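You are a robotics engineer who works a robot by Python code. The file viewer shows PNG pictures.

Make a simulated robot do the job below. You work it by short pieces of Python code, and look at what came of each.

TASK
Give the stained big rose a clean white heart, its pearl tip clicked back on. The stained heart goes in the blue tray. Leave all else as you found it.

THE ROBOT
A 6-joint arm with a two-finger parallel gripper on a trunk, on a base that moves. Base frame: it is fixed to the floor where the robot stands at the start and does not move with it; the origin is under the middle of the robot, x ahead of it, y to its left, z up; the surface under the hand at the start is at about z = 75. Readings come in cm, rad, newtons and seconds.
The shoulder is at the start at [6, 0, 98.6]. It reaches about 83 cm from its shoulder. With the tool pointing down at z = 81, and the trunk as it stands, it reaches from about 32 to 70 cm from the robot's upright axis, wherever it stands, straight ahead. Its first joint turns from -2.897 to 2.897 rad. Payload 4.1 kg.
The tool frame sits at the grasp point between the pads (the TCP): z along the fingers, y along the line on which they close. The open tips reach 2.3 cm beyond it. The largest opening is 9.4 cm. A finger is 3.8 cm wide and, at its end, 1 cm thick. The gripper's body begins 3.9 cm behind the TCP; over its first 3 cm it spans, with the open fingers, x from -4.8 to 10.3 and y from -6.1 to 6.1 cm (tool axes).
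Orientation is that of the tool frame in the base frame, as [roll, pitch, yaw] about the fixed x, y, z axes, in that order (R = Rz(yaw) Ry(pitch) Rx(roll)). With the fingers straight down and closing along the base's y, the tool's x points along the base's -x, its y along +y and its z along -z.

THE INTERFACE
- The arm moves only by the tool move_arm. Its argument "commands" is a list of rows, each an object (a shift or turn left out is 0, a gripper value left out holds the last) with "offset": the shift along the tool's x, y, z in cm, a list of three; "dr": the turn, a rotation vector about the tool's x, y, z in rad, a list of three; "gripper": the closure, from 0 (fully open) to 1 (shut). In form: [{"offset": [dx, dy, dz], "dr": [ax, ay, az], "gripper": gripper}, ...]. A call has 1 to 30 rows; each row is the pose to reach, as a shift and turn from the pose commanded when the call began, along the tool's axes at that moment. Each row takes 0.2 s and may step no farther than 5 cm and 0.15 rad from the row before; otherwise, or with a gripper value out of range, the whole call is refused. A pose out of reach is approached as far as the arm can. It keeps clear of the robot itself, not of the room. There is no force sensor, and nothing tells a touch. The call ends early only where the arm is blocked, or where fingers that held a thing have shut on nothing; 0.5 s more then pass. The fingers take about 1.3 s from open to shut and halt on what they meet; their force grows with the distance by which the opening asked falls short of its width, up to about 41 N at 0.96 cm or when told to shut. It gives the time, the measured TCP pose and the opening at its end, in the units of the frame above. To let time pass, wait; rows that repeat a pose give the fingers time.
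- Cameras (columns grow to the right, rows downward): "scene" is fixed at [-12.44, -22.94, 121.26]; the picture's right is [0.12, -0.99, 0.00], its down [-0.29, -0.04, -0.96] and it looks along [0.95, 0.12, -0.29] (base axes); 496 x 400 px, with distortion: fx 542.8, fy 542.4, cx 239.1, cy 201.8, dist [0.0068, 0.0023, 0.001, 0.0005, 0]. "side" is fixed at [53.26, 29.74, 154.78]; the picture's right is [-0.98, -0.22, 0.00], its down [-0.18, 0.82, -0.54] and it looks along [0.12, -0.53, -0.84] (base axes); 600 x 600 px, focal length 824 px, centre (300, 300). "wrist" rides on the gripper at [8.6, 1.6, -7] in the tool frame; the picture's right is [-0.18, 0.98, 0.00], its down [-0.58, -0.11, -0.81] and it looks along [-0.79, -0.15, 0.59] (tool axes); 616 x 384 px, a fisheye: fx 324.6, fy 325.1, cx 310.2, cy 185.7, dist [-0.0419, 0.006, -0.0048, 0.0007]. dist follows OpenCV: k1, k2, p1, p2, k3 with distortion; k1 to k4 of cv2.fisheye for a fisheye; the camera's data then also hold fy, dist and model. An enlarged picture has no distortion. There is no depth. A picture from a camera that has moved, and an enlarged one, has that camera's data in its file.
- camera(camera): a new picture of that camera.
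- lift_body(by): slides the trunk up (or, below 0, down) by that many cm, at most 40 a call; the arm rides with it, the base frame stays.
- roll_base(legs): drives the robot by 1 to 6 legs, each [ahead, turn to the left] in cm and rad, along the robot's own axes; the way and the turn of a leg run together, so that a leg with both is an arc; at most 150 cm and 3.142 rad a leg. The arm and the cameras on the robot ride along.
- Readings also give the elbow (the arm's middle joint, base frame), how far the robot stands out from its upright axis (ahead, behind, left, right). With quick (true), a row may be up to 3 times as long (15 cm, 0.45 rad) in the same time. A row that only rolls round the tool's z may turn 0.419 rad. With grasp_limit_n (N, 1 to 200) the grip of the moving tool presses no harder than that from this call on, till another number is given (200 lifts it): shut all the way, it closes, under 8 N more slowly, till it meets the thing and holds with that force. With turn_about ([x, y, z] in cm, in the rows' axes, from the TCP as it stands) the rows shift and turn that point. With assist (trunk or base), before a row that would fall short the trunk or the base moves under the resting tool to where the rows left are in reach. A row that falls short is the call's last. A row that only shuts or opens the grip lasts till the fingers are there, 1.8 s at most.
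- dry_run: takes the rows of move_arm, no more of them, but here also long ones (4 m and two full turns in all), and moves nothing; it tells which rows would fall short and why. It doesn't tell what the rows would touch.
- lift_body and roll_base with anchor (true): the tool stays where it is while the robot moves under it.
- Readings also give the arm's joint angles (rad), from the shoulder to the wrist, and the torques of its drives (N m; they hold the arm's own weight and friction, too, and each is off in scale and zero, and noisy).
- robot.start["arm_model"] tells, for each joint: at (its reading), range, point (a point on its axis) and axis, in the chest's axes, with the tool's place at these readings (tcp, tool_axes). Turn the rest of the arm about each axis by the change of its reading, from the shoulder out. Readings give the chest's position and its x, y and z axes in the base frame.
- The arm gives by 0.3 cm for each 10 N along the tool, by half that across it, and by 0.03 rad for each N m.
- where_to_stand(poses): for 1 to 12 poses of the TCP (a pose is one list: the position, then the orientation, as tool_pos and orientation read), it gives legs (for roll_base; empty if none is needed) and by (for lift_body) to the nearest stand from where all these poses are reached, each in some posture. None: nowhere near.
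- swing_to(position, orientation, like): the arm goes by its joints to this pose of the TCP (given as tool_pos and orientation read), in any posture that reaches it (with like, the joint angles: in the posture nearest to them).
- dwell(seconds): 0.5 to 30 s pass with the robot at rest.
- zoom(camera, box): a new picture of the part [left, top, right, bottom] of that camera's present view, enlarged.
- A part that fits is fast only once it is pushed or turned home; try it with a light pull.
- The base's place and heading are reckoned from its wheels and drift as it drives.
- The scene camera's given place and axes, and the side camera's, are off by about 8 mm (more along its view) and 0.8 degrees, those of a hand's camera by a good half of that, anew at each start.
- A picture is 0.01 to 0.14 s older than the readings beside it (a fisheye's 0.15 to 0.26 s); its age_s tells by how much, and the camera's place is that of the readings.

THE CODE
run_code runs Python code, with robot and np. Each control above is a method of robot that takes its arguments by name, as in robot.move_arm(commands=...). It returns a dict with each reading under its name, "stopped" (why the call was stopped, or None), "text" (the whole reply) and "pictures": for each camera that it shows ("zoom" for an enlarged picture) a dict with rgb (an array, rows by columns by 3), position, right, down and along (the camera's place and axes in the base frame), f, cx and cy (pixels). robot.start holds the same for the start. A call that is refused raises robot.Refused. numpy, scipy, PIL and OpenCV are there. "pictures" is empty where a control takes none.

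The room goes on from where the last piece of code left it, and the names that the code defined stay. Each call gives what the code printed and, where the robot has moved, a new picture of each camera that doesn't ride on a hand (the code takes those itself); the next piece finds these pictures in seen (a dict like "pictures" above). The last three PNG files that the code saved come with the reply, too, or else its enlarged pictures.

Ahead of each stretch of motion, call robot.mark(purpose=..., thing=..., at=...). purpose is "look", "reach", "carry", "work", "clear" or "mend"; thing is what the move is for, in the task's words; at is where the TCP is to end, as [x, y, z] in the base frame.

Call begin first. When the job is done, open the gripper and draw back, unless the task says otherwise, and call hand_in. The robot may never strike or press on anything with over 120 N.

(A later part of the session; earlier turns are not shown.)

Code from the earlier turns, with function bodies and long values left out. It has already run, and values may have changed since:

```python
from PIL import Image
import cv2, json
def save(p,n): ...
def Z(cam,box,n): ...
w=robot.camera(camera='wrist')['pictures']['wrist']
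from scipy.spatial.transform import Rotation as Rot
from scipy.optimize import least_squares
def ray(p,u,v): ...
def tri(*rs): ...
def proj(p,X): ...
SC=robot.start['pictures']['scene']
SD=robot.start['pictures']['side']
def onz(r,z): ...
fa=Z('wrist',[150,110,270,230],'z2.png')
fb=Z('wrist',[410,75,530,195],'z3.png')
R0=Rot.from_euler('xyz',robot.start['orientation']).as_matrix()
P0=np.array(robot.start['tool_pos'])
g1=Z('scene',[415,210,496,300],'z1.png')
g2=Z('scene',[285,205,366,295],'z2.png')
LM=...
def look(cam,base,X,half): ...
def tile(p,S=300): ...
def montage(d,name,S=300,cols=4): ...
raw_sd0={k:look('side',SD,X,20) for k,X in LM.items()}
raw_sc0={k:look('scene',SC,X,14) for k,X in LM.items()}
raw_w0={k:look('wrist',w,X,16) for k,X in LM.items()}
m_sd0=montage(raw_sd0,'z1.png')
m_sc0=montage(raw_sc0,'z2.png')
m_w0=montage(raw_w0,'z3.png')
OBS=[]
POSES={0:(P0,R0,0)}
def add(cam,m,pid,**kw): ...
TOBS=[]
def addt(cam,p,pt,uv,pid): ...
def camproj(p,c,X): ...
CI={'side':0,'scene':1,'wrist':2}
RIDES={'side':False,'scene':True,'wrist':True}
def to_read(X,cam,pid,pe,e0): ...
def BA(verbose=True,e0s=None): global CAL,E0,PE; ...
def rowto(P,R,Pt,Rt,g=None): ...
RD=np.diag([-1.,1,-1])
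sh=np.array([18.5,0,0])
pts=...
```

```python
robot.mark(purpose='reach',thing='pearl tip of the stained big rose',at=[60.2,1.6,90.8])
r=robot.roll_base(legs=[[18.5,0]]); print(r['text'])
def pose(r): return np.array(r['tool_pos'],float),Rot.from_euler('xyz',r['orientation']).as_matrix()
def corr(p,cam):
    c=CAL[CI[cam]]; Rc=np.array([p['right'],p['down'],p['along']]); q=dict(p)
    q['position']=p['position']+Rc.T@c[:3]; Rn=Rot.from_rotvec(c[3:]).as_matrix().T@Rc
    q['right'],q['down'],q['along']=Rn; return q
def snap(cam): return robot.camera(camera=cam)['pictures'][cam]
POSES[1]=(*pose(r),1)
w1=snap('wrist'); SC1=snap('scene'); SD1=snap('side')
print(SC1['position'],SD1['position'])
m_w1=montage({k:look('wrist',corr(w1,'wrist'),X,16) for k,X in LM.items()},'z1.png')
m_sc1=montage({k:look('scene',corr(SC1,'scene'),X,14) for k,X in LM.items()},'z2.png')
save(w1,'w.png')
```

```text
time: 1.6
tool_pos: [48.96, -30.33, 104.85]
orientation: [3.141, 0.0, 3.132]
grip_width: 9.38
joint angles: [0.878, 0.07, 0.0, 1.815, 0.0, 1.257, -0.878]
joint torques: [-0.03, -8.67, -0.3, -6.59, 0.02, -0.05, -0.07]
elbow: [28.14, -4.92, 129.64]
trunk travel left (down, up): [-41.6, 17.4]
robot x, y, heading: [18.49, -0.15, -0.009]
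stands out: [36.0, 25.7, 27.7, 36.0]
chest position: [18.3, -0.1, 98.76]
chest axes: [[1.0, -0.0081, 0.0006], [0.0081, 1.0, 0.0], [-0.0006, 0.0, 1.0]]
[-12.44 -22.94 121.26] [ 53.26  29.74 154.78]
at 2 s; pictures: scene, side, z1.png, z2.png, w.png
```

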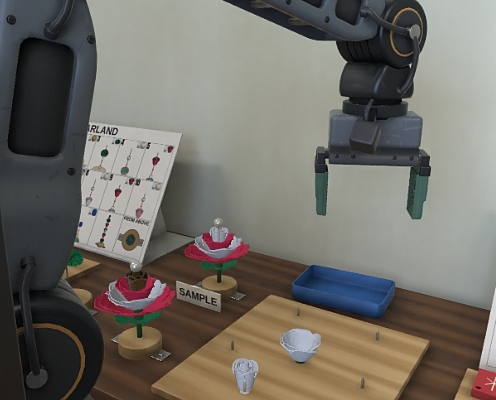

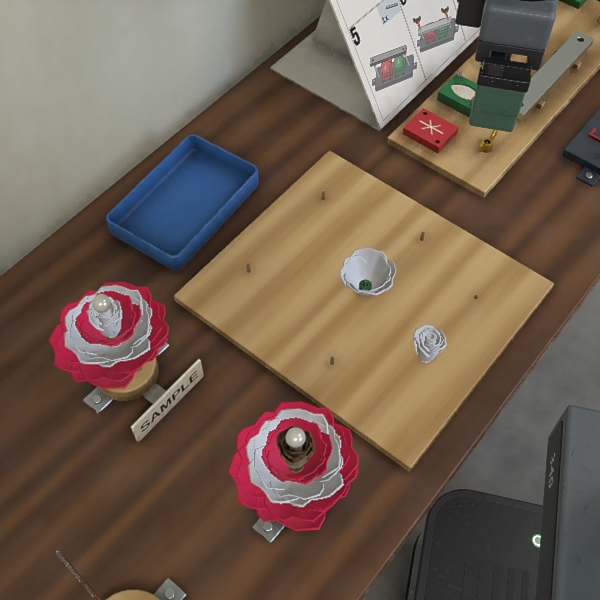

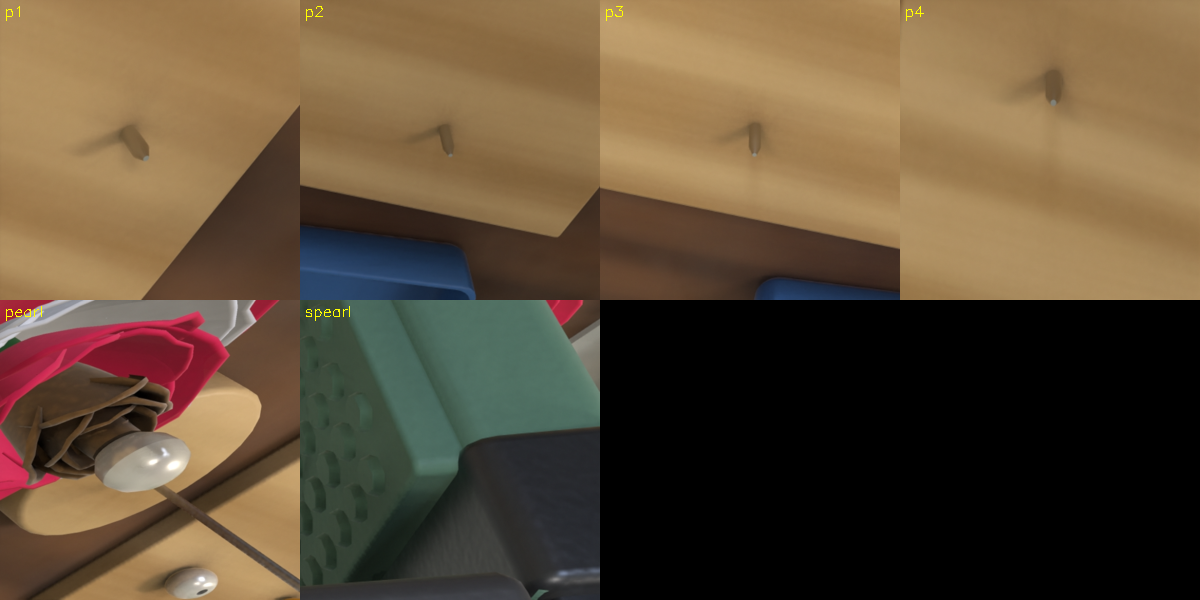

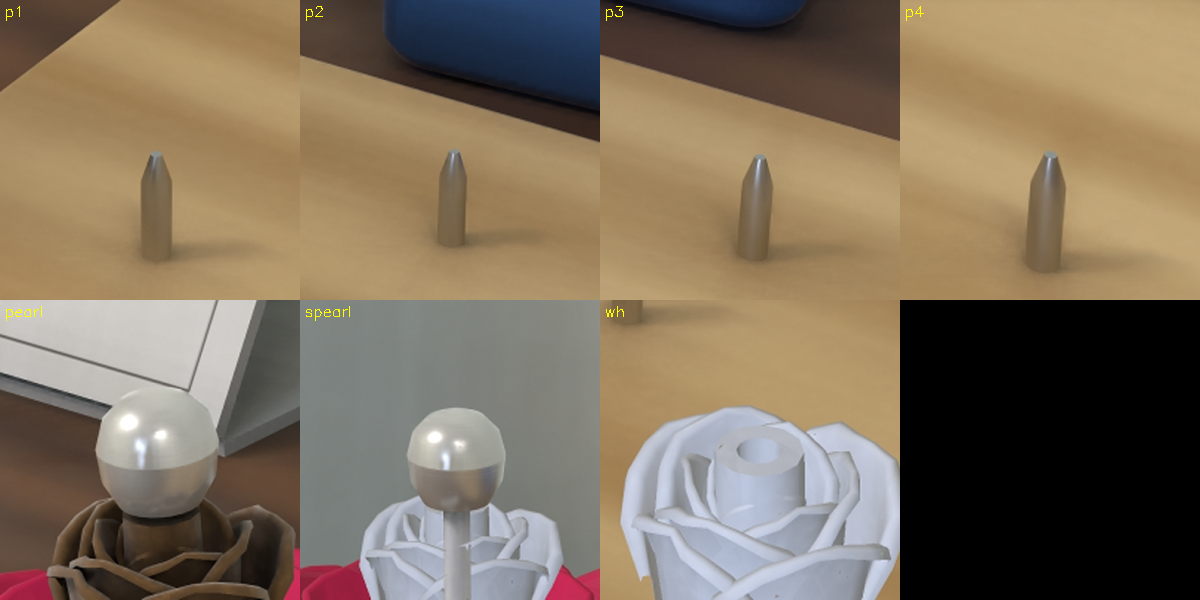

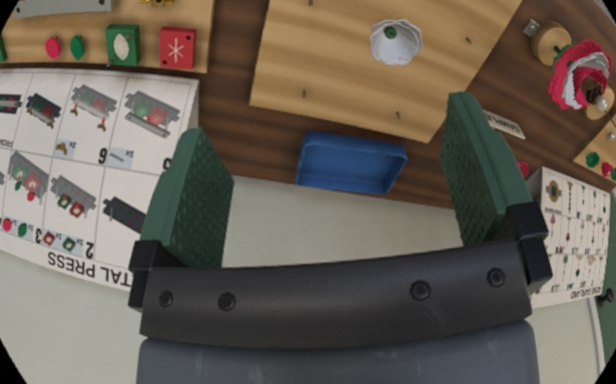

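```python
P1,R1,_=POSES[1]
add('wrist',m_w1,1,p1=(146.5,158),p2=(450.3,154.7),p3=(754.3,154.5),p4=(1053.3,102.3),pearl=(142.5,461.5))
g3=Z('side',[455,65,535,145],'z1.png')
g4=Z('scene',[380,165,450,225],'z2.png')
g5=Z('scene',[288,165,358,225],'z3.png')
for p,cam in ((g3,'side'),(g4,'scene'),(g5,'scene')):
    for s in (-1,1):
        for x in (-1.9,1.9): print(cam,s,x,proj(corr(p,cam),P1+R1@[x,s*4.72,2.3]),proj(corr(p,cam),P1+R1@[x,s*4.72,-2.7]))
```

```text
side -1 -1.9 [ 199.762 -151.167] [ 277.086 -491.393]
side -1 1.9 [ 506.434 -103.746] [ 602.048 -443.522]
side 1 -1.9 [105.141 377.263] [182.286  44.75 ]
side 1 1.9 [432.473 431.585] [530.543 100.041]
scene -1 -1.9 [196.674 282.078] [222.275  10.793]
scene -1 1.9 [233.139 349.932] [261.215  63.77 ]
scene 1 -1.9 [-334.785  262.122] [-321.938   -4.603]
scene 1 1.9 [-330.086  327.51 ] [-316.354   46.412]
scene -1 -1.9 [799.474 282.078] [825.075  10.793]
scene -1 1.9 [835.939 349.932] [864.015  63.77 ]
scene 1 -1.9 [268.015 262.122] [280.862  -4.603]
scene 1 1.9 [272.714 327.51 ] [286.446  46.412]
at 2 s; pictures: z1.png, z2.png, z3.png
```

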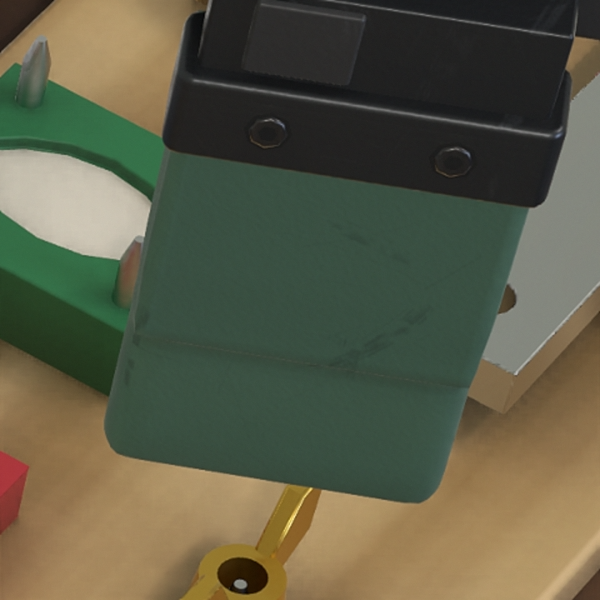

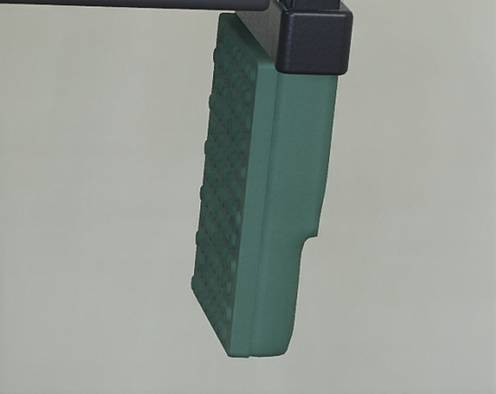

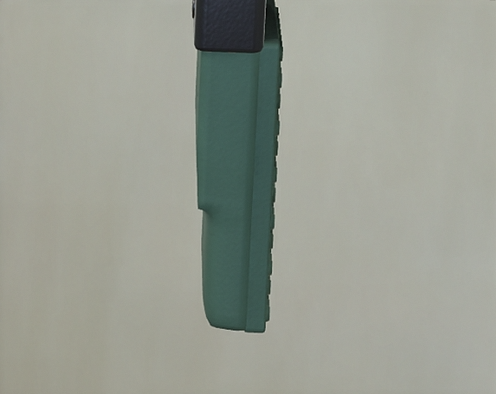

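```python
addt('scene',g4,[1.9,-4.69,2.3],(226,357),1); addt('scene',g4,[-1.9,-4.69,2.3],(190.5,289),1); addt('scene',g5,[1.9,4.69,2.3],(266,334),1)
addt('side',g3,[-1.9,5.6,2.3],(100,452),1); addt('side',g3,[1.9,5.6,2.3],(433,506),1)
RIDES['scene']=False
def BA(verbose=True):
    global CAL,PE,E0
    names=sorted({o[2] for o in OBS}); pids=sorted(POSES)
    e0s=np.array([.5,.5,.03,.001,.001,.01])
    def unpack(x):
        c=x[:18].reshape(3,6); e0=x[18:24]; fg=x[24:26]; pe=dict(zip(pids,x[26:26+6*len(pids)].reshape(-1,6))); L=dict(zip(names,x[26+6*len(pids):].reshape(-1,3))); return c,e0,fg,pe,L
    def res(x,det=False):
        c,e0,fg,pe,L=unpack(x); r=[]; D=[]
        for cam,p,k,uv,pid in OBS:
            q,d=camproj(p,c[CI[cam]],to_read(L[k],cam,pid,pe,e0)); e=(q-uv)/p['f']*d[2]
            r+=list(e/(0.012+0.00012*d[2])); D.append((cam,pid,k,e))
        for cam,p,pt,uv,pid in TOBS:
            P,R,ep=POSES[pid]; pt=pt+[np.sign(pt[0])*fg[0],np.sign(pt[1])*fg[1],0]; X=P+R@pt
            if cam!='wrist':
                e=pe[pid]; X=Rot.from_rotvec(-e[3:]).apply(X-P-e[:3])+P
                if ep==0: X=Rot.from_rotvec(-e0[3:]).apply(X-e0[:3])
            q,d=camproj(p,c[CI[cam]],X); e=(q-uv)/p['f']*d[2]
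            r+=list(e/(0.06 if cam=='side' else 0.03)); D.append((cam,pid,'finger',e))
        r+=list(c[0]/[.6,.6,1,.01,.01,.01])+list(c[1]/[.6,.6,1,.01,.01,.01])+list(c[2]/[.5,.5,.6,.007,.007,.007])
        r+=list(e0/e0s)+list(fg/0.06)
        zs=np.array([L[k][2] for k in ('p1','p2','p3','p4')]); r+=list((zs-zs.mean())/0.02)+[(L['pearl'][2]-L['spearl'][2])/0.05]
        for pid in pids: r+=list(pe[pid]/[.04,.04,.04,.002,.002,.002])
        return D if det else np.array(r)
    x0=np.r_[np.zeros(26+6*len(pids)),np.concatenate([LM[k] for k in names])]
    s=least_squares(res,x0,loss='soft_l1',f_scale=2,x_scale='jac',max_nfev=25); CAL,E0,fg,PE,L=unpack(s.x)
    sd=np.sqrt(np.diag(np.linalg.inv(s.jac.T@s.jac))); Ls=unpack(sd)[4]
    for k in names: LM[k]=L[k]; print(k,L[k],Ls[k])
    print(CAL,'e0',E0,'fg',fg,'cost',s.cost)
    if verbose:
        for d in res(s.x,True):
            if np.abs(d[3]).max()>0.035: print(d)
        for k,v in PE.items(): print(k,v[:3],v[3:]*1000)
BA()
CP,CR=P1.copy(),R1.copy(); CG=0.0
from scipy.spatial.transform import Slerp
def plan(wps,Rt=None,g=None,T=None,speed=18.,blend=4.,gspan=(0,1)):
    pts=[CP]+[np.array(p,float) for p in wps]; path=[pts[0]]
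    for i in range(1,len(pts)-1):
        a,b,c=pts[i-1],pts[i],pts[i+1]; la=np.linalg.norm(a-b); lc=np.linalg.norm(c-b)
        A=b+(a-b)/la*min(blend,la/2); C=b+(c-b)/lc*min(blend,lc/2)
        path+=[(1-t)**2*A+2*t*(1-t)*b+t*t*C for t in np.linspace(0,1,12)]
    path=np.array(path+[pts[-1]]); s=np.r_[0,np.cumsum(np.linalg.norm(np.diff(path,axis=0),axis=1))]
    n=int(np.ceil((T or max(0.6,0.4+s[-1]/speed))/0.2-1e-6)); n=min(n,30)
    Rt=CR if Rt is None else Rt; rv=Rot.from_matrix(CR.T@Rt).as_rotvec(); rows=[]
    for i in range(1,n+1):
        u=0.5-0.5*np.cos(np.pi*i/n); X=np.array([np.interp(u*s[-1],s,path[:,j]) for j in range(3)])
        gg=None if g is None else CG+(g-CG)*np.clip((i/n-gspan[0])/(gspan[1]-gspan[0]),0,1)
        rows.append(rowto(CP,CR,X,CR@Rot.from_rotvec(rv*u).as_matrix(),gg))
    return rows,pts[-1],Rt
def show(r): print('t',r['time'],'pos',r['tool_pos'],'ori',r['orientation'],'w',r['grip_width'],'stop',r['stopped'],'cmd',CP,'tq',r['joint torques'],'chest',r['chest position'])
def go(wps,Rt=None,g=None,kw={},**k):
    global CP,CR,CG,LAST
    rows,Pt,Rt=plan(wps,Rt,g,**k); LAST=robot.move_arm(commands=rows,**kw); CP,CR=Pt.copy(),Rt
    if g is not None: CG=g
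    show(LAST); return LAST
def grip(g,**kw):
    global CG,LAST
    LAST=robot.move_arm(commands=[{'gripper':float(g)}],**kw); CG=g; show(LAST); return LAST
gw=lambda wd: 1-wd/9.4
pe_=LM['pearl']
robot.mark(purpose='reach',thing='pearl tip of the stained big rose',at=[float(pe_[0]),float(pe_[1]),float(pe_[2]+1.8)])
r=go([[pe_[0]-0.5,pe_[1]-1,99.5],[pe_[0],pe_[1],94.0]],RD,g=gw(3.6),gspan=(0,0.7))
POSES[2]=(*pose(r),1)
w2=snap('wrist'); save(w2,'w.png')
m_w2=montage({k:look('wrist',corr(w2,'wrist'),X,30 if k=='pearl' else 16) for k,X in LM.items()},'z1.png')
f2=Z('wrist',[240,50,420,210],'z2.png')
```

```text
p1 [ 59.818 -13.162  77.901] [0.129 0.152 0.197]
p2 [ 71.667 -22.887  77.897] [0.207 0.125 0.198]
p3 [ 65.497 -35.357  77.888] [0.17  0.106 0.198]
p4 [ 52.782 -31.857  77.896] [0.091 0.073 0.196]
pearl [60.359  1.487 89.022] [0.14  0.249 0.126]
ps [ 45.674 -25.036  76.934] [0.086 0.076 0.206]
spearl [81.34  -7.715 89.031] [0.273 0.219 0.133]
wh [ 50.035 -16.126  80.762] [0.087 0.122 0.173]
[[-0.176 -0.375  0.58   0.004 -0.004 -0.003]
 [-0.038 -0.816  0.138  0.     0.002 -0.001]
 [-0.619 -0.822 -0.314 -0.003 -0.011  0.004]] e0 [-0.001  0.166 -0.004 -0.    -0.    -0.003] fg [-0.027  0.049] cost 23.9714574399064
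('wrist', 1, 'p4', array([-0.04 ,  0.021]))
('wrist', 0, 'finger', array([ 0.003, -0.042]))
('wrist', 0, 'finger', array([ 0.04 , -0.002]))
('scene', 0, 'finger', array([-0.034,  0.041]))
('scene', 1, 'finger', array([ 0.045, -0.024]))
('scene', 1, 'finger', array([ 0.044, -0.009]))
('side', 1, 'finger', array([-0.086, -0.006]))
0 [-0.     0.001 -0.007] [-0.551 -0.84  -0.189]
1 [ 0.002 -0.002  0.01 ] [2.157 1.724 0.109]
t 4.4 pos [60.39, 1.55, 93.98] ori [3.14, -0.004, 3.139] w 3.64 stop None cmd [60.359  1.487 94.   ] tq [-0.05, -8.79, -0.33, -5.93, 0.04, 0.0, -0.07] chest [18.33, -0.1, 98.76]
at 4 s; pictures: scene, side, w.png, z1.png, z2.png
```

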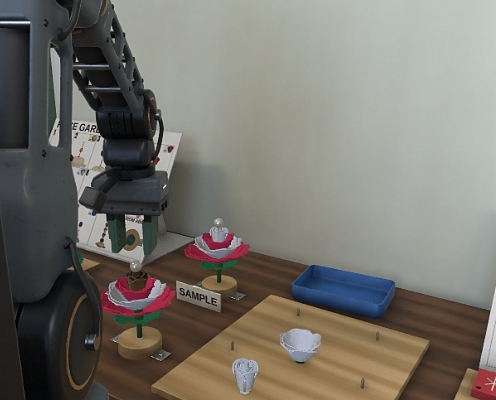

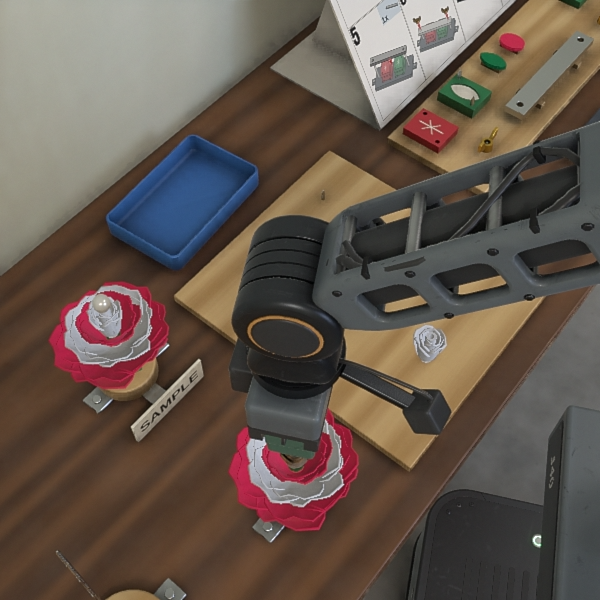

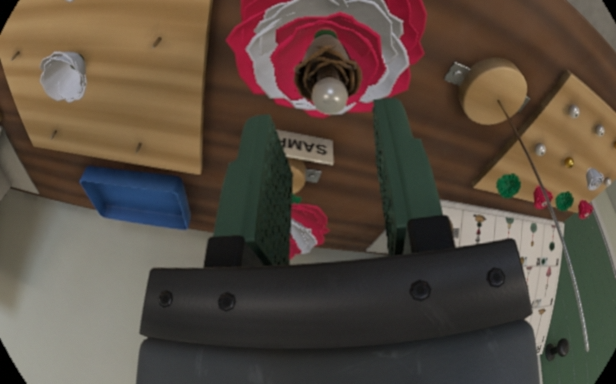

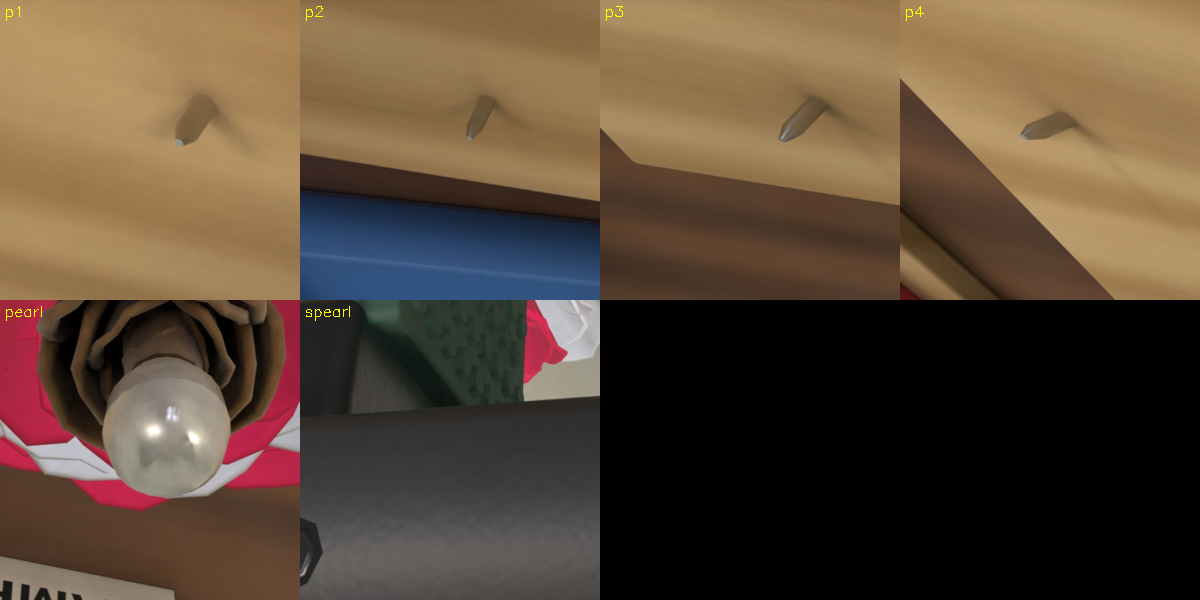

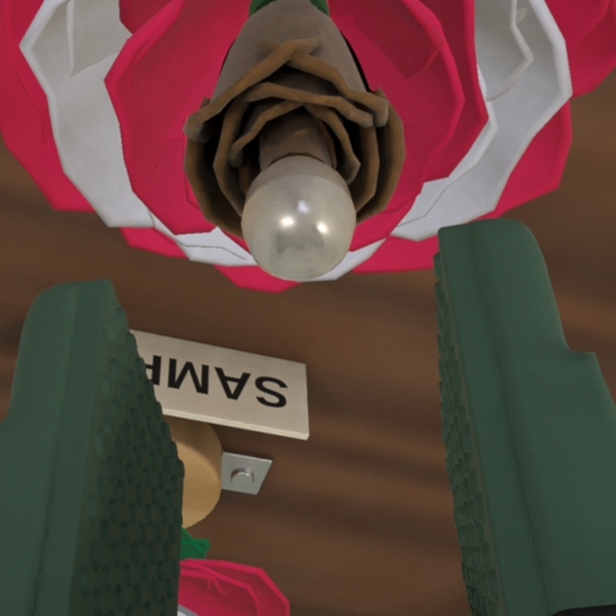

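```python
add('wrist',m_w2,2,p1=(179.3,142.7),p2=(469.7,137.7),p3=(782.5,139.7),p4=(1023.7,136.3),pearl=(166.8,431))
addt('wrist',f2,[1.9,-1.81,2.3],(111,278),2); addt('wrist',f2,[1.9,1.81,2.3],(439,226.5),2); addt('wrist',f2,[-1.9,-1.81,2.3],(184,464),2)
BA()
P2,R2,_=POSES[2]
g6=Z('scene',[100,225,180,305],'z1.png')
for s in (-1,1):
    for x in (-1.87,1.87): print(s,x,proj(corr(g6,'scene'),P2+R2@[x,s*1.86,2.3]))
def rings(p,cam,c,rz,name):
    im=p['rgb'].copy(); q=corr(p,cam)
    for rr,z in rz:
        for a in np.linspace(0,2*np.pi,48,endpoint=False):
            u,v=proj(q,[c[0]+rr*np.cos(a),c[1]+rr*np.sin(a),z]); cv2.circle(im,(int(u),int(v)),1,(0,255,255),-1)
    Image.fromarray(im).save(name)
c=LM['pearl']
rings(g6,'scene',c,[(1.65,c[2]-1.6),(2.9,c[2]-3.0),(0.55,c[2]-0.75)],'z2.png')
wr=Z('wrist',[250,0,410,130],'z3.png')
rings(wr,'wrist',c,[(1.65,c[2]-1.6),(2.9,c[2]-3.0),(0.55,c[2]-0.75)],'z3.png')
```

```text
p1 [ 59.853 -13.102  77.523] [0.065 0.044 0.074]
p2 [ 71.819 -22.919  77.509] [0.093 0.06  0.077]
p3 [ 65.63  -35.525  77.532] [0.096 0.073 0.077]
p4 [ 52.819 -31.989  77.525] [0.079 0.06  0.073]
pearl [60.395  1.701 88.715] [0.064 0.043 0.069]
ps [ 45.607 -25.089  76.584] [0.072 0.054 0.083]
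spearl [81.585 -7.581 88.703] [0.104 0.065 0.078]
wh [ 49.998 -16.084  80.433] [0.062 0.044 0.069]
[[-0.258 -0.014  0.093  0.006 -0.004 -0.005]
 [-0.25  -0.879 -0.444 -0.002  0.003 -0.003]
 [-0.576 -0.695 -0.433 -0.    -0.013 -0.002]] e0 [ 0.165  0.102 -0.002 -0.    -0.    -0.001] fg [0.006 0.1  ] cost 52.780955417945904
('wrist', 1, 'p4', array([-0.023,  0.039]))
('wrist', 0, 'finger', array([-0.02 , -0.156]))
('wrist', 0, 'finger', array([ 0.021, -0.087]))
('wrist', 0, 'finger', array([ 0.018, -0.087]))
('wrist', 0, 'finger', array([-0.029, -0.037]))
('scene', 0, 'finger', array([-0.029,  0.041]))
('scene', 1, 'finger', array([ 0.041, -0.013]))
('scene', 1, 'finger', array([ 0.036, -0.011]))
('scene', 1, 'finger', array([-0.012, -0.044]))
('side', 1, 'finger', array([-0.012, -0.042]))
('side', 1, 'finger', array([-0.079, -0.025]))
('wrist', 2, 'finger', array([-0.016,  0.067]))
('wrist', 2, 'finger', array([0.038, 0.158]))
0 [ 0.001  0.001 -0.004] [-1.078 -1.374 -0.166]
1 [0.011 0.012 0.072] [1.98 0.73 0.86]
2 [-0.011 -0.011 -0.057] [ 2.033  1.332 -1.464]
-1 -1.87 [303.639  95.027]
-1 1.87 [268.67  140.862]
1 -1.87 [186.998  88.952]
1 1.87 [147.005 134.266]
at 4 s; pictures: z1.png, z2.png, z3.png
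```

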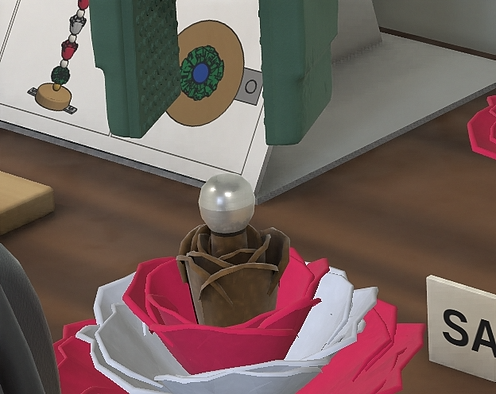

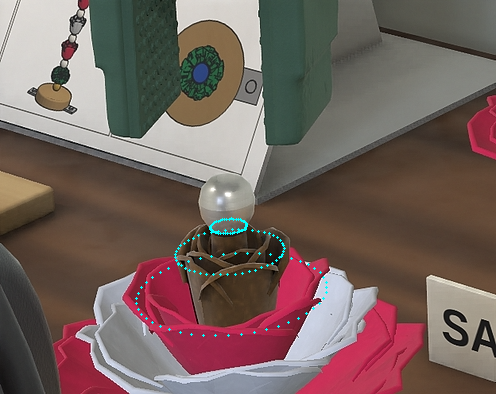

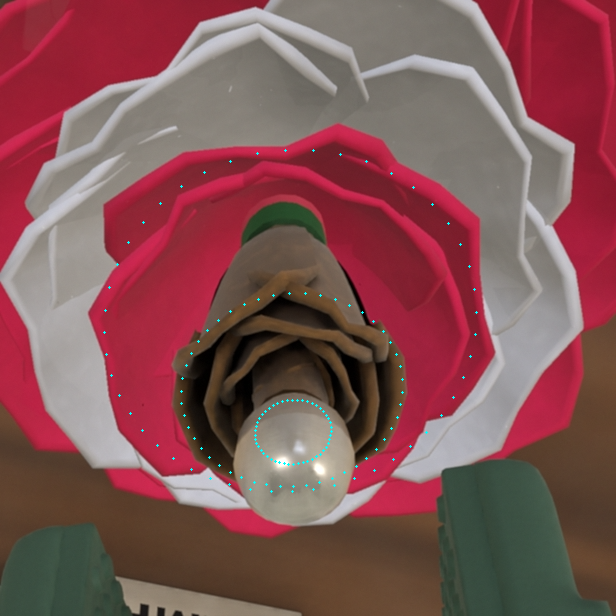

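```python
def axes(p): return np.array([p['right'],p['down'],p['along']])
for p,(P,R,_) in ((fa,POSES[0]),(w1,POSES[1]),(w2,POSES[2]),(f2,POSES[2]),(wr,POSES[2])):
    print(R.T@(p['position']-P),(axes(p)@R).ravel(),p['f'],p['cx'],p['cy'],p['age_s'])
def nrm(p,u,v): return np.array([(u-p['cx'])/p['f'],(v-p['cy'])/p['f']])
print(nrm(fa,290,116),nrm(f2,111,278),nrm(f2,439,226.5),nrm(fb,174,180),nrm(wr,96,524),nrm(wr,442,468))
rr=robot.camera(camera='wrist'); print(rr['text'])
fc=Z('wrist',[225,100,325,200],'z1.png'); fd=Z('wrist',[335,85,435,185],'z2.png')
```

```text
[ 8.4    1.605 -7.127] [-0.184  0.983  0.003 -0.581 -0.106 -0.807 -0.793 -0.15   0.591] 1422.9 793.2 387.3 0.232
[ 8.467  1.773 -7.019] [-0.184  0.983  0.001 -0.582 -0.108 -0.806 -0.792 -0.149  0.592] 324.6 310.2 185.7 0.23
[ 8.603  1.589 -7.163] [-0.183  0.983  0.001 -0.583 -0.108 -0.805 -0.791 -0.148  0.593] 324.6 310.2 185.7 0.226
[ 8.603  1.589 -7.163] [-0.183  0.983  0.001 -0.583 -0.108 -0.805 -0.791 -0.148  0.593] 998.4 235.8 503.2 0.226
[ 8.603  1.589 -7.163] [-0.183  0.983  0.001 -0.583 -0.108 -0.805 -0.791 -0.148  0.593] 1054.9 227.5 759.8 0.226
[-0.354 -0.191] [-0.125 -0.226] [ 0.204 -0.277] [ 0.477 -0.319] [-0.125 -0.224] [ 0.203 -0.277]
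taken
at 4 s; pictures: z1.png, z2.png
```

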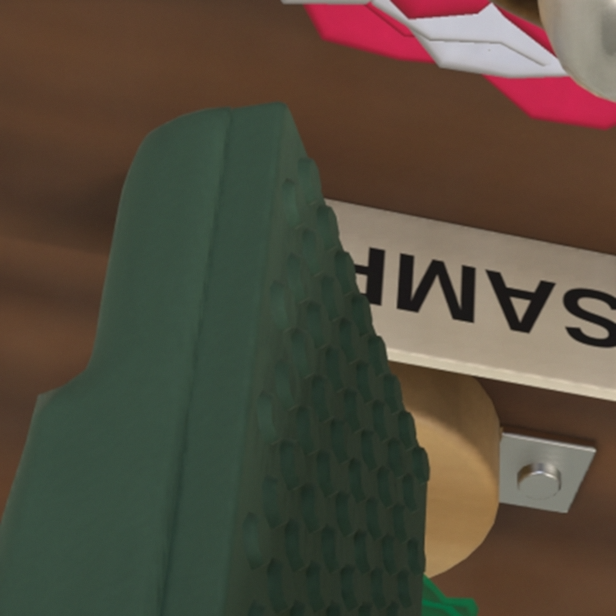

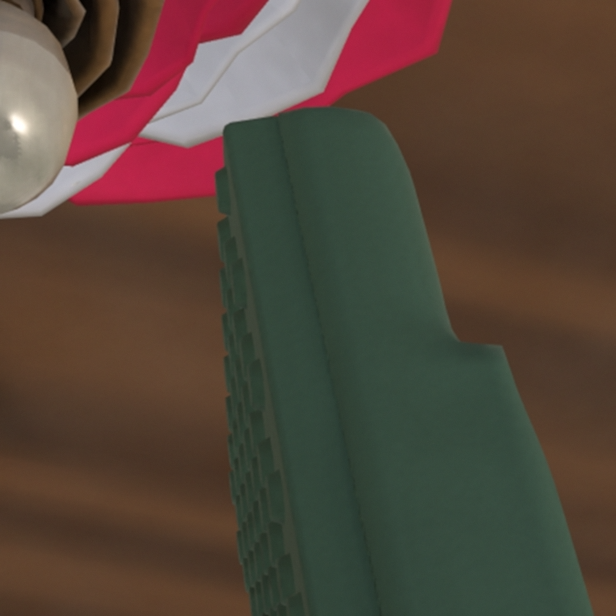

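```python
HT=np.array([8.57,1.62,-7.04]); A_=np.array([[-0.1837,0.983,0.0],[-0.582,-0.1085,-0.806],[-0.792,-0.148,0.592]]); U,S,Vt=np.linalg.svd(A_); HA=U@Vt
WP={0:w,1:w1,2:w2}; CMD={2:(CP.copy(),CR.copy())}
def fuse(pid):
    P,R,ep=POSES[pid]; p=WP[pid]; Rc=Rot.from_matrix(axes(p).T@HA); Rm=Rot.from_matrix([R,Rc.as_matrix()]).mean().as_matrix()
    Ps=[P,p['position']-Rm@HT]; ws=[1/.05**2,1/.09**2]
    if pid in CMD: Ps.append(CMD[pid][0]); ws.append(1/.08**2)
    return np.average(Ps,axis=0,weights=ws),Rm
def wcam(p,P,R):
    q=dict(p); q['position']=P+R@HT; q['right'],q['down'],q['along']=HA@R.T; return q
def rv2m(v): return cv2.Rodrigues(np.asarray(v,float))[0]
def BA(verbose=True):
    global CAL,TP,E0
    names=sorted({o[2] for o in OBS}); pids=sorted(POSES); FU={p:fuse(p) for p in pids}
    e0s=np.array([.5,.5,.02,.0005,.0005,.01])
    def unpack(x):
        c=x[:18].reshape(3,6); e0=x[18:24]; fg=x[24:26]; pe=dict(zip(pids,x[26:26+6*len(pids)].reshape(-1,6))); L=dict(zip(names,x[26+6*len(pids):].reshape(-1,3))); return c,e0,fg,pe,L
    def tp(pe,e0):
        T={}
        for pid in pids:
            P,R=FU[pid]; P=P+pe[pid][:3]; R=rv2m(pe[pid][3:])@R
            if POSES[pid][2]==0: M=rv2m(e0[3:]); P=M@P+e0[:3]; R=M@R
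            T[pid]=(P,R)
        return T
    def res(x,det=False):
        c,e0,fg,pe,L=unpack(x); r=[]; D=[]; T=tp(pe,e0); CM=[rv2m(a[3:]).T for a in c]
        def err(cam,p,X,uv,pid):
            if cam=='wrist': P,R=T[pid]; d=HA@(R.T@(X-P)-HT)
            else: d=axes(p)@(X-p['position'])
            d=CM[CI[cam]]@(d-c[CI[cam]][:3]); return d[:2]-nrm(p,*uv)*d[2],d[2]
        for cam,p,k,uv,pid in OBS:
            e,z=err(cam,p,L[k],uv,pid); r+=list(e/(0.012+0.00012*z)); D.append((cam,pid,k,e))
        for cam,p,pt,uv,pid in TOBS:
            P,R=T[pid]; e,z=err(cam,p,P+R@(pt+[np.sign(pt[0])*fg[0],np.sign(pt[1])*fg[1],0]),uv,pid)
            r+=list(e/{'side':0.06,'scene':0.03,'wrist':0.02}[cam]); D.append((cam,pid,'finger',e))
        r+=list(c[0]/[.6,.6,1,.01,.01,.01])+list(c[1]/[.6,.6,1,.01,.01,.01])+list(c[2]/[.5,.5,.6,.007,.007,.007])
        r+=list(e0/e0s)+list((fg-[0,0.05])/0.05)
        zs=np.array([L[k][2] for k in ('p1','p2','p3','p4')]); r+=list((zs-zs.mean())/0.02)+[(L['pearl'][2]-L['spearl'][2])/0.05]
        for pid in pids: r+=list(pe[pid]/[.05,.05,.05,.0015,.0015,.0015])
        return D if det else np.array(r)
    x0=np.r_[CAL.ravel(),np.zeros(8+6*len(pids)),np.concatenate([LM[k] for k in names])]
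    s=least_squares(res,x0,loss='soft_l1',f_scale=2,x_scale='jac',max_nfev=25); CAL,E0,fg,PE,L=unpack(s.x); TP=tp(PE,E0)
    sd=np.sqrt(np.diag(np.linalg.inv(s.jac.T@s.jac))); Ls=unpack(sd)[4]
    for k in names: LM[k]=L[k]; print(k,L[k],Ls[k])
    print(CAL,'e0',E0,'fg',fg,'cost',s.cost)
    if verbose:
        for d in res(s.x,True):
            if np.abs(d[3]).max()>0.035: print(d)
        for k,v in PE.items(): print(k,v[:3],v[3:]*1000,'true',TP[k][0],'-cmd',TP[k][0]-CMD[k][0] if k in CMD else '')
addt('scene',g6,[1.9,-1.81,2.3],(266.5,145),2); addt('scene',g6,[1.9,1.81,2.3],(140,138.5),2)
BA()
```

```text
p1 [ 59.943 -13.135  77.552] [0.06  0.046 0.072]
p2 [ 71.857 -22.993  77.541] [0.084 0.061 0.076]
p3 [ 65.63  -35.572  77.556] [0.085 0.072 0.077]
p4 [ 52.853 -31.998  77.536] [0.07  0.059 0.074]
pearl [60.499  1.644 88.78 ] [0.06  0.049 0.064]
ps [ 45.664 -25.051  76.583] [0.066 0.054 0.081]
spearl [81.651 -7.738 88.743] [0.1   0.068 0.074]
wh [ 50.083 -16.066  80.491] [0.058 0.046 0.066]
[[-0.294 -0.096  0.208  0.006 -0.004 -0.001]
 [-0.491 -1.    -0.259 -0.003  0.007 -0.001]
 [-0.575 -0.579 -0.318 -0.001 -0.015 -0.   ]] e0 [-0.11   0.031  0.003 -0.    -0.    -0.001] fg [-0.041  0.094] cost 43.041827048558815
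('scene', 0, 'pearl', array([-0.02 ,  0.047]))
('scene', 1, 'finger', array([-0.039, -0.017]))
('side', 1, 'finger', array([-0.141, -0.031]))
('wrist', 2, 'finger', array([0.005, 0.071]))
('scene', 2, 'finger', array([ 0.023, -0.082]))
('scene', 2, 'finger', array([ 0.065, -0.065]))
0 [-0.001  0.     0.017] [ 0.003 -0.275  0.001] true [ 30.664 -29.957 104.847] -cmd 
1 [-0.002 -0.006 -0.088] [0.844 0.698 0.782] true [ 48.983 -30.302 104.758] -cmd 
2 [0.001 0.003 0.049] [-4.038 -0.975 -0.384] true [60.377  1.533 94.055] -cmd [0.018 0.046 0.055]
at 4 s; pictures: none, as the robot has not moved
```

```python
def reg(r):
    pid=max(POSES)+1; POSES[pid]=(*pose(r),1); WP[pid]=snap('wrist'); CMD[pid]=(CP.copy(),CR.copy()); TP[pid]=fuse(pid); print('pid',pid,'fused',TP[pid][0],'rot',Rot.from_matrix(TP[pid][1]@RD.T).as_rotvec()); return pid
def wtrue(p,pid): return corr(wcam(p,*TP[pid]),'wrist')
def wtool(p): return corr(wcam(p,np.zeros(3),np.eye(3)),'wrist')
r=go([[60.48,1.61,90.6]],T=1.0)
pid=reg(r)
f3=Z('wrist',[265,75,395,205],'z1.png')
g7=Z('scene',[100,225,180,305],'z2.png')
print(proj(wtrue(f3,pid),LM['pearl']),proj(wtool(f3),[0,0,1.82]))
```

```text
t 5.8 pos [60.48, 1.53, 90.66] ori [3.14, -0.004, 3.139] w 3.64 stop None cmd [60.48  1.61 90.6 ] tq [-0.34, -8.94, -0.34, -5.48, -0.06, 0.04, -0.03] chest [18.33, -0.1, 98.76]
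pid 3 fused [60.493  1.554 90.62 ] rot [ 0.002  0.004 -0.003]
[306.495 364.736] [296.647 366.721]
at 6 s; pictures: scene, side, z1.png, z2.png
```

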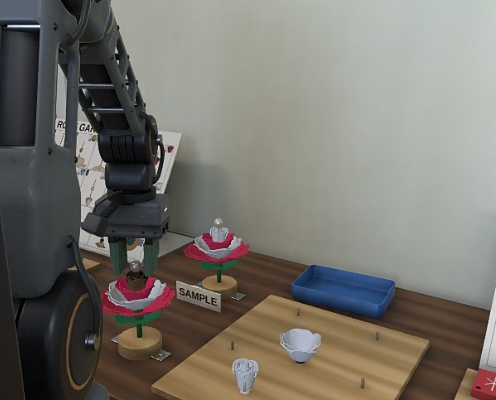

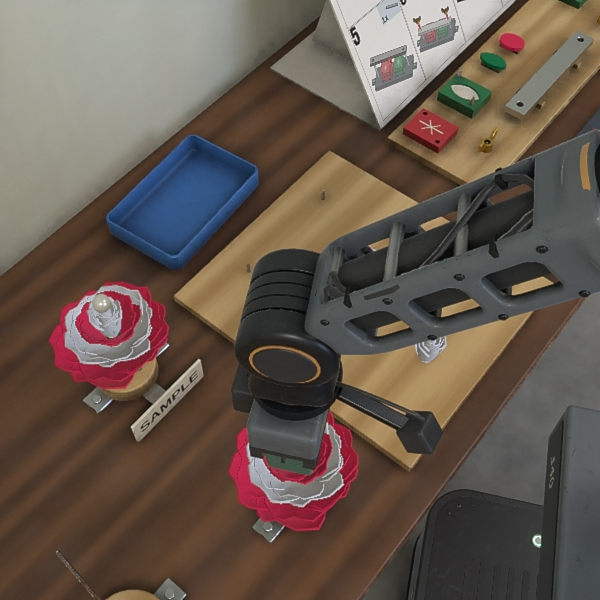

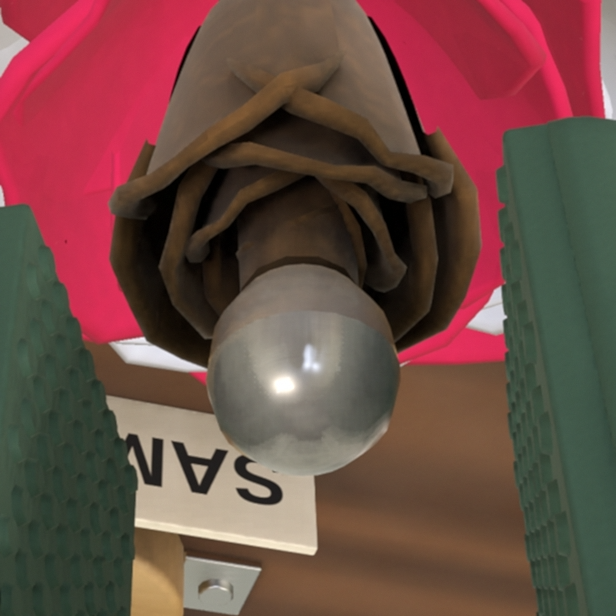

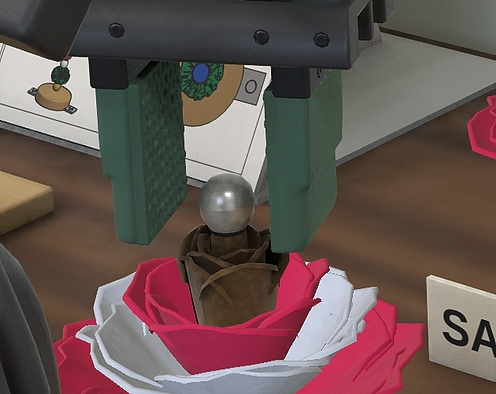

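```python
fix={('side',0,'pearl'):(454.7,460),('side',0,'spearl'):(752.5,450.5),('scene',0,'pearl'):(168.3,449.5),('scene',0,'spearl'):(456.5,456.5),('wrist',0,'pearl'):(482,495),('wrist',1,'pearl'):(144.5,461.5)}
OBS[:]=[(c,p,k,fix.get((c,i,k),uv),i) for c,p,k,uv,i in OBS]
add('wrist',f3,3,pearl=(304,378))
addt('scene',g7,[1.9,-1.81,2.3],(271.5,252),3); addt('scene',g7,[1.9,1.81,2.3],(148,245),3)
BA()
print('pearl in tool',TP[3][1].T@(LM['pearl']-TP[3][0]))
r=grip(1.0,grasp_limit_n=30)
f4=Z('wrist',[265,75,395,205],'z1.png')
g8=Z('scene',[100,225,180,305],'z2.png')
```

```text
p1 [ 59.953 -13.135  77.603] [0.054 0.039 0.063]
p2 [ 71.852 -22.987  77.59 ] [0.077 0.054 0.068]
p3 [ 65.628 -35.554  77.6  ] [0.081 0.067 0.069]
p4 [ 52.862 -31.979  77.581] [0.067 0.056 0.066]
pearl [60.485  1.628 88.874] [0.051 0.037 0.055]
ps [ 45.679 -25.038  76.625] [0.062 0.051 0.074]
spearl [81.631 -7.759 88.862] [0.089 0.06  0.065]
wh [ 50.093 -16.06   80.544] [0.053 0.041 0.057]
[[-0.233 -0.136  0.231  0.005 -0.005 -0.   ]
 [-0.489 -1.024 -0.194 -0.003  0.007  0.   ]
 [-0.574 -0.579 -0.309 -0.001 -0.015  0.   ]] e0 [-0.094  0.033  0.005 -0.    -0.    -0.001] fg [-0.042  0.091] cost 47.663053008860615
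('scene', 0, 'pearl', array([-0.034,  0.065]))
('scene', 1, 'finger', array([-0.042, -0.012]))
('side', 1, 'finger', array([-0.156, -0.031]))
('wrist', 2, 'finger', array([0.007, 0.069]))
('scene', 2, 'finger', array([ 0.02 , -0.074]))
('scene', 2, 'finger', array([ 0.064, -0.055]))
0 [-0.001  0.     0.033] [-0.018 -0.304  0.001] true [ 30.681 -29.943 104.868] -cmd 
1 [ 0.008 -0.001 -0.07 ] [1.126 0.646 0.694] true [ 48.992 -30.297 104.776] -cmd 
2 [ 0.016 -0.016  0.092] [-3.851 -0.868 -0.479] true [60.392  1.514 94.098] -cmd [0.033 0.027 0.098]
3 [-0.026  0.014 -0.054] [ 0.063 -0.072 -0.071] true [60.467  1.568 90.566] -cmd [-0.013 -0.042 -0.034]
pearl in tool [-0.024  0.056  1.693]
t 7.4 pos [60.6, 1.57, 90.6] ori [3.138, -0.004, 3.139] w 1.58 stop None cmd [60.48  1.61 90.6 ] tq [0.78, -8.61, -0.33, -5.63, -0.46, 0.06, -0.05] chest [18.32, -0.07, 98.76]
at 7 s; pictures: scene, side, z1.png, z2.png
```

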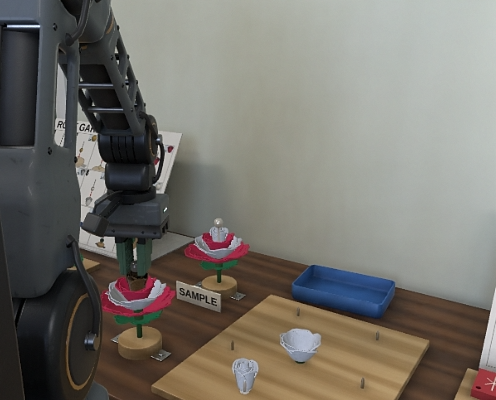

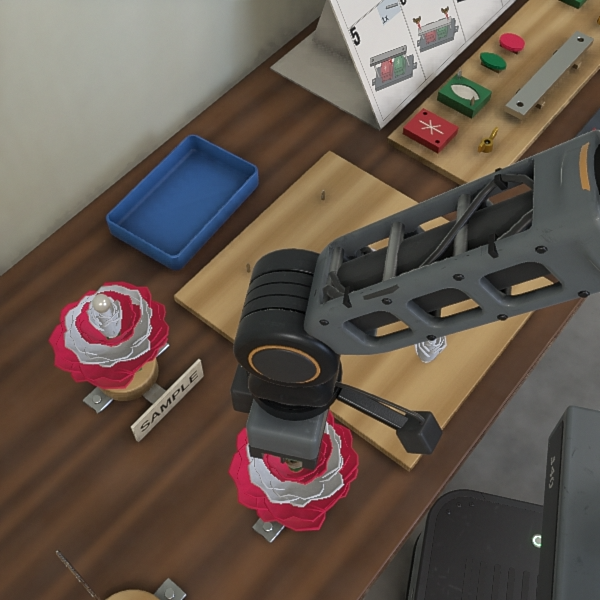

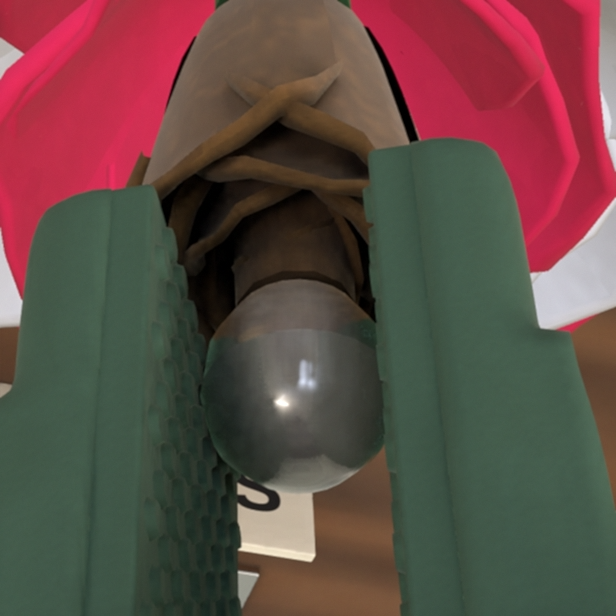

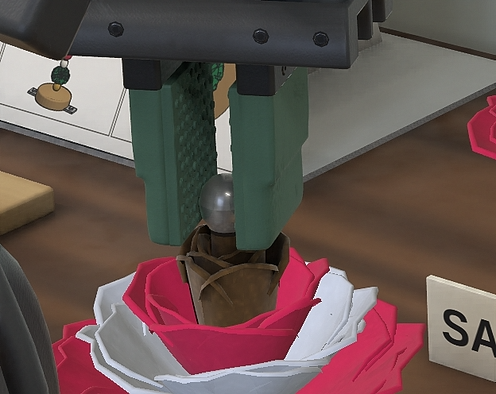

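```python
pid=reg(r)
m_w4=montage({k:look('wrist',wtrue(WP[4],4),LM[k],40 if k=='pearl' else 16) for k in ('p1','p2','p3','p4','pearl','wh')},'z1.png')
```

```text
pid 4 fused [60.549  1.596 90.61 ] rot [ 0.004  0.005 -0.003]
at 7 s; pictures: z1.png
```

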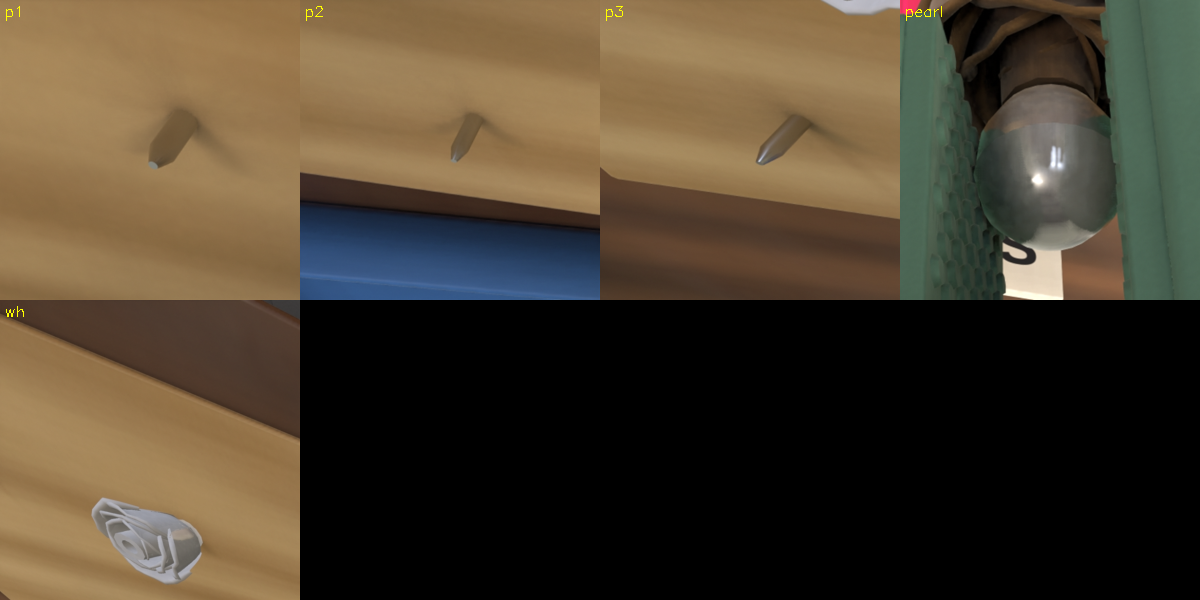

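```python
add('wrist',m_w4,4,p1=(153.5,165),p2=(454.7,159.3),p3=(759,163),pearl=(1051.7,174),wh=(128,545))
addt('scene',g8,[1.9,-0.79,2.3],(236.5,250),4); addt('scene',g8,[1.9,0.79,2.3],(181.5,246.5),4)
addt('wrist',f4,[1.9,-0.79,2.3],(157,184),4); addt('wrist',f4,[1.9,0.79,2.3],(368.5,150.5),4)
TOBS[:]=[t for t in TOBS if not(t[0]=='wrist' and t[4]==2 and t[2][0]<0)]
STALE={1:[.15,.03,.05],2:[.04,.06,.3],3:[.01,.01,.3]}
def BA(verbose=True):
    global CAL,TP,E0
    names=sorted({o[2] for o in OBS}); pids=sorted({o[4] for o in OBS+TOBS}); FU={p:fuse(p) for p in pids}
    e0s=np.array([.5,.5,.02,.0005,.0005,.01])
    def unpack(x):
        c=x[:18].reshape(3,6); e0=x[18:24]; fg=x[24:26]; pe=dict(zip(pids,x[26:26+9*len(pids)].reshape(-1,9))); L=dict(zip(names,x[26+9*len(pids):].reshape(-1,3))); return c,e0,fg,pe,L
    def tp(pe,e0):
        T={}
        for pid in pids:
            P,R=FU[pid]; P=P+pe[pid][:3]; R=rv2m(pe[pid][3:6])@R
            if POSES[pid][2]==0: M=rv2m(e0[3:]); P=M@P+e0[:3]; R=M@R
            T[pid]=(P,R)
        return T
    def res(x,det=False):
        c,e0,fg,pe,L=unpack(x); r=[]; D=[]; T=tp(pe,e0); CM=[rv2m(a[3:]).T for a in c]
        def err(cam,p,X,uv,pid):
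            if cam=='wrist': P,R=T[pid]; d=HA@(R.T@(X-P)-HT)
            else: d=axes(p)@(X-p['position'])
            d=CM[CI[cam]]@(d-c[CI[cam]][:3]); return d[:2]-nrm(p,*uv)*d[2],d[2]
        for cam,p,k,uv,pid in OBS:
            e,z=err(cam,p,L[k]-(pe[pid][6:] if cam=='wrist' else 0),uv,pid); r+=list(e/(0.012+0.00012*z)); D.append((cam,pid,k,e))
        for cam,p,pt,uv,pid in TOBS:
            P,R=T[pid]; e,z=err(cam,p,P+R@(pt+[np.sign(pt[0])*fg[0],np.sign(pt[1])*fg[1],0]),uv,pid)
            r+=list(e/{'side':0.06,'scene':0.03,'wrist':0.02}[cam]); D.append((cam,pid,'finger',e))
        r+=list(c[0]/[.6,.6,1,.01,.01,.01])+list(c[1]/[.6,.6,1,.01,.01,.01])+list(c[2]/[.5,.5,.6,.007,.007,.007])
        r+=list(e0/e0s)+list((fg-[0,0.05])/0.05)
        zs=np.array([L[k][2] for k in ('p1','p2','p3','p4')]); r+=list((zs-zs.mean())/0.02)+[(L['pearl'][2]-L['spearl'][2])/0.05]
        for pid in pids: r+=list(pe[pid]/([.05,.05,.05,.0015,.0015,.0015]+STALE.get(pid,[.01,.01,.01])))
        return D if det else np.array(r)
    x0=np.r_[CAL.ravel(),np.zeros(8+9*len(pids)),np.concatenate([LM[k] for k in names])]
    s=least_squares(res,x0,loss='soft_l1',f_scale=2,x_scale='jac',max_nfev=25); CAL,E0,fg,PE,L=unpack(s.x); TP.update(tp(PE,E0))
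    sd=np.sqrt(np.diag(np.linalg.inv(s.jac.T@s.jac))); Ls=unpack(sd)[4]
    for k in names: LM[k]=L[k]; print(k,L[k],Ls[k])
    print(CAL,'e0',E0,'fg',fg,'cost',s.cost)
    if verbose:
        for d in res(s.x,True):
            if np.abs(d[3]).max()>0.035: print(d)
        for k,v in PE.items(): print(k,v[:3],v[3:6]*1000,'stale',v[6:],'true',TP[k][0],'-cmd',TP[k][0]-CMD[k][0] if k in CMD else '')
BA()
PT=TP[4][1].T@(LM['pearl']-TP[4][0]); print('pearl in tool',PT)
```

```text
p1 [ 60.039 -13.142  77.696] [0.049 0.034 0.05 ]
p2 [ 71.94  -22.966  77.678] [0.07  0.051 0.054]
p3 [ 65.701 -35.508  77.686] [0.077 0.062 0.057]
p4 [ 52.933 -31.939  77.671] [0.066 0.051 0.054]
pearl [60.607  1.607 88.961] [0.046 0.032 0.041]
ps [ 45.769 -25.012  76.716] [0.062 0.048 0.064]
spearl [81.703 -7.746 88.958] [0.079 0.054 0.053]
wh [ 50.156 -16.061  80.589] [0.049 0.038 0.046]
[[-0.345 -0.28   0.192  0.004 -0.004  0.   ]
 [-0.429 -0.893 -0.086 -0.     0.007 -0.001]
 [-0.612 -0.63  -0.257 -0.002 -0.013  0.002]] e0 [ 0.016  0.06   0.002 -0.    -0.    -0.002] fg [-0.04   0.072] cost 25.440839884251638
('side', 1, 'finger', array([0.067, 0.016]))
('side', 1, 'finger', array([-0.078, -0.003]))
('scene', 2, 'finger', array([0.042, 0.013]))
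0 [0.    0.001 0.013] [-0.431 -0.803 -0.06 ] stale [ 0.001 -0.     0.002] true [ 30.762 -29.95  104.844] -cmd 
1 [ 0.007  0.005 -0.027] [ 0.479  1.044 -0.848] stale [ 0.069 -0.001 -0.02 ] true [ 48.992 -30.29  104.819] -cmd 
2 [ 0.004 -0.007  0.068] [-0.82   0.293  0.115] stale [-0.004 -0.034  0.366] true [60.38   1.523 94.074] -cmd [0.022 0.036 0.074]
3 [-0.001  0.007 -0.017] [ 0.027 -0.032  0.071] stale [0.    0.001 0.178] true [60.492  1.561 90.603] -cmd [ 0.012 -0.049  0.003]
4 [-0.014 -0.007 -0.033] [-0.395 -0.94   0.901] stale [-0.001 -0.001 -0.003] true [60.535  1.589 90.576] -cmd [ 0.055 -0.021 -0.024]
pearl in tool [-0.078  0.013  1.615]
at 7 s; pictures: none, as the robot has not moved
```

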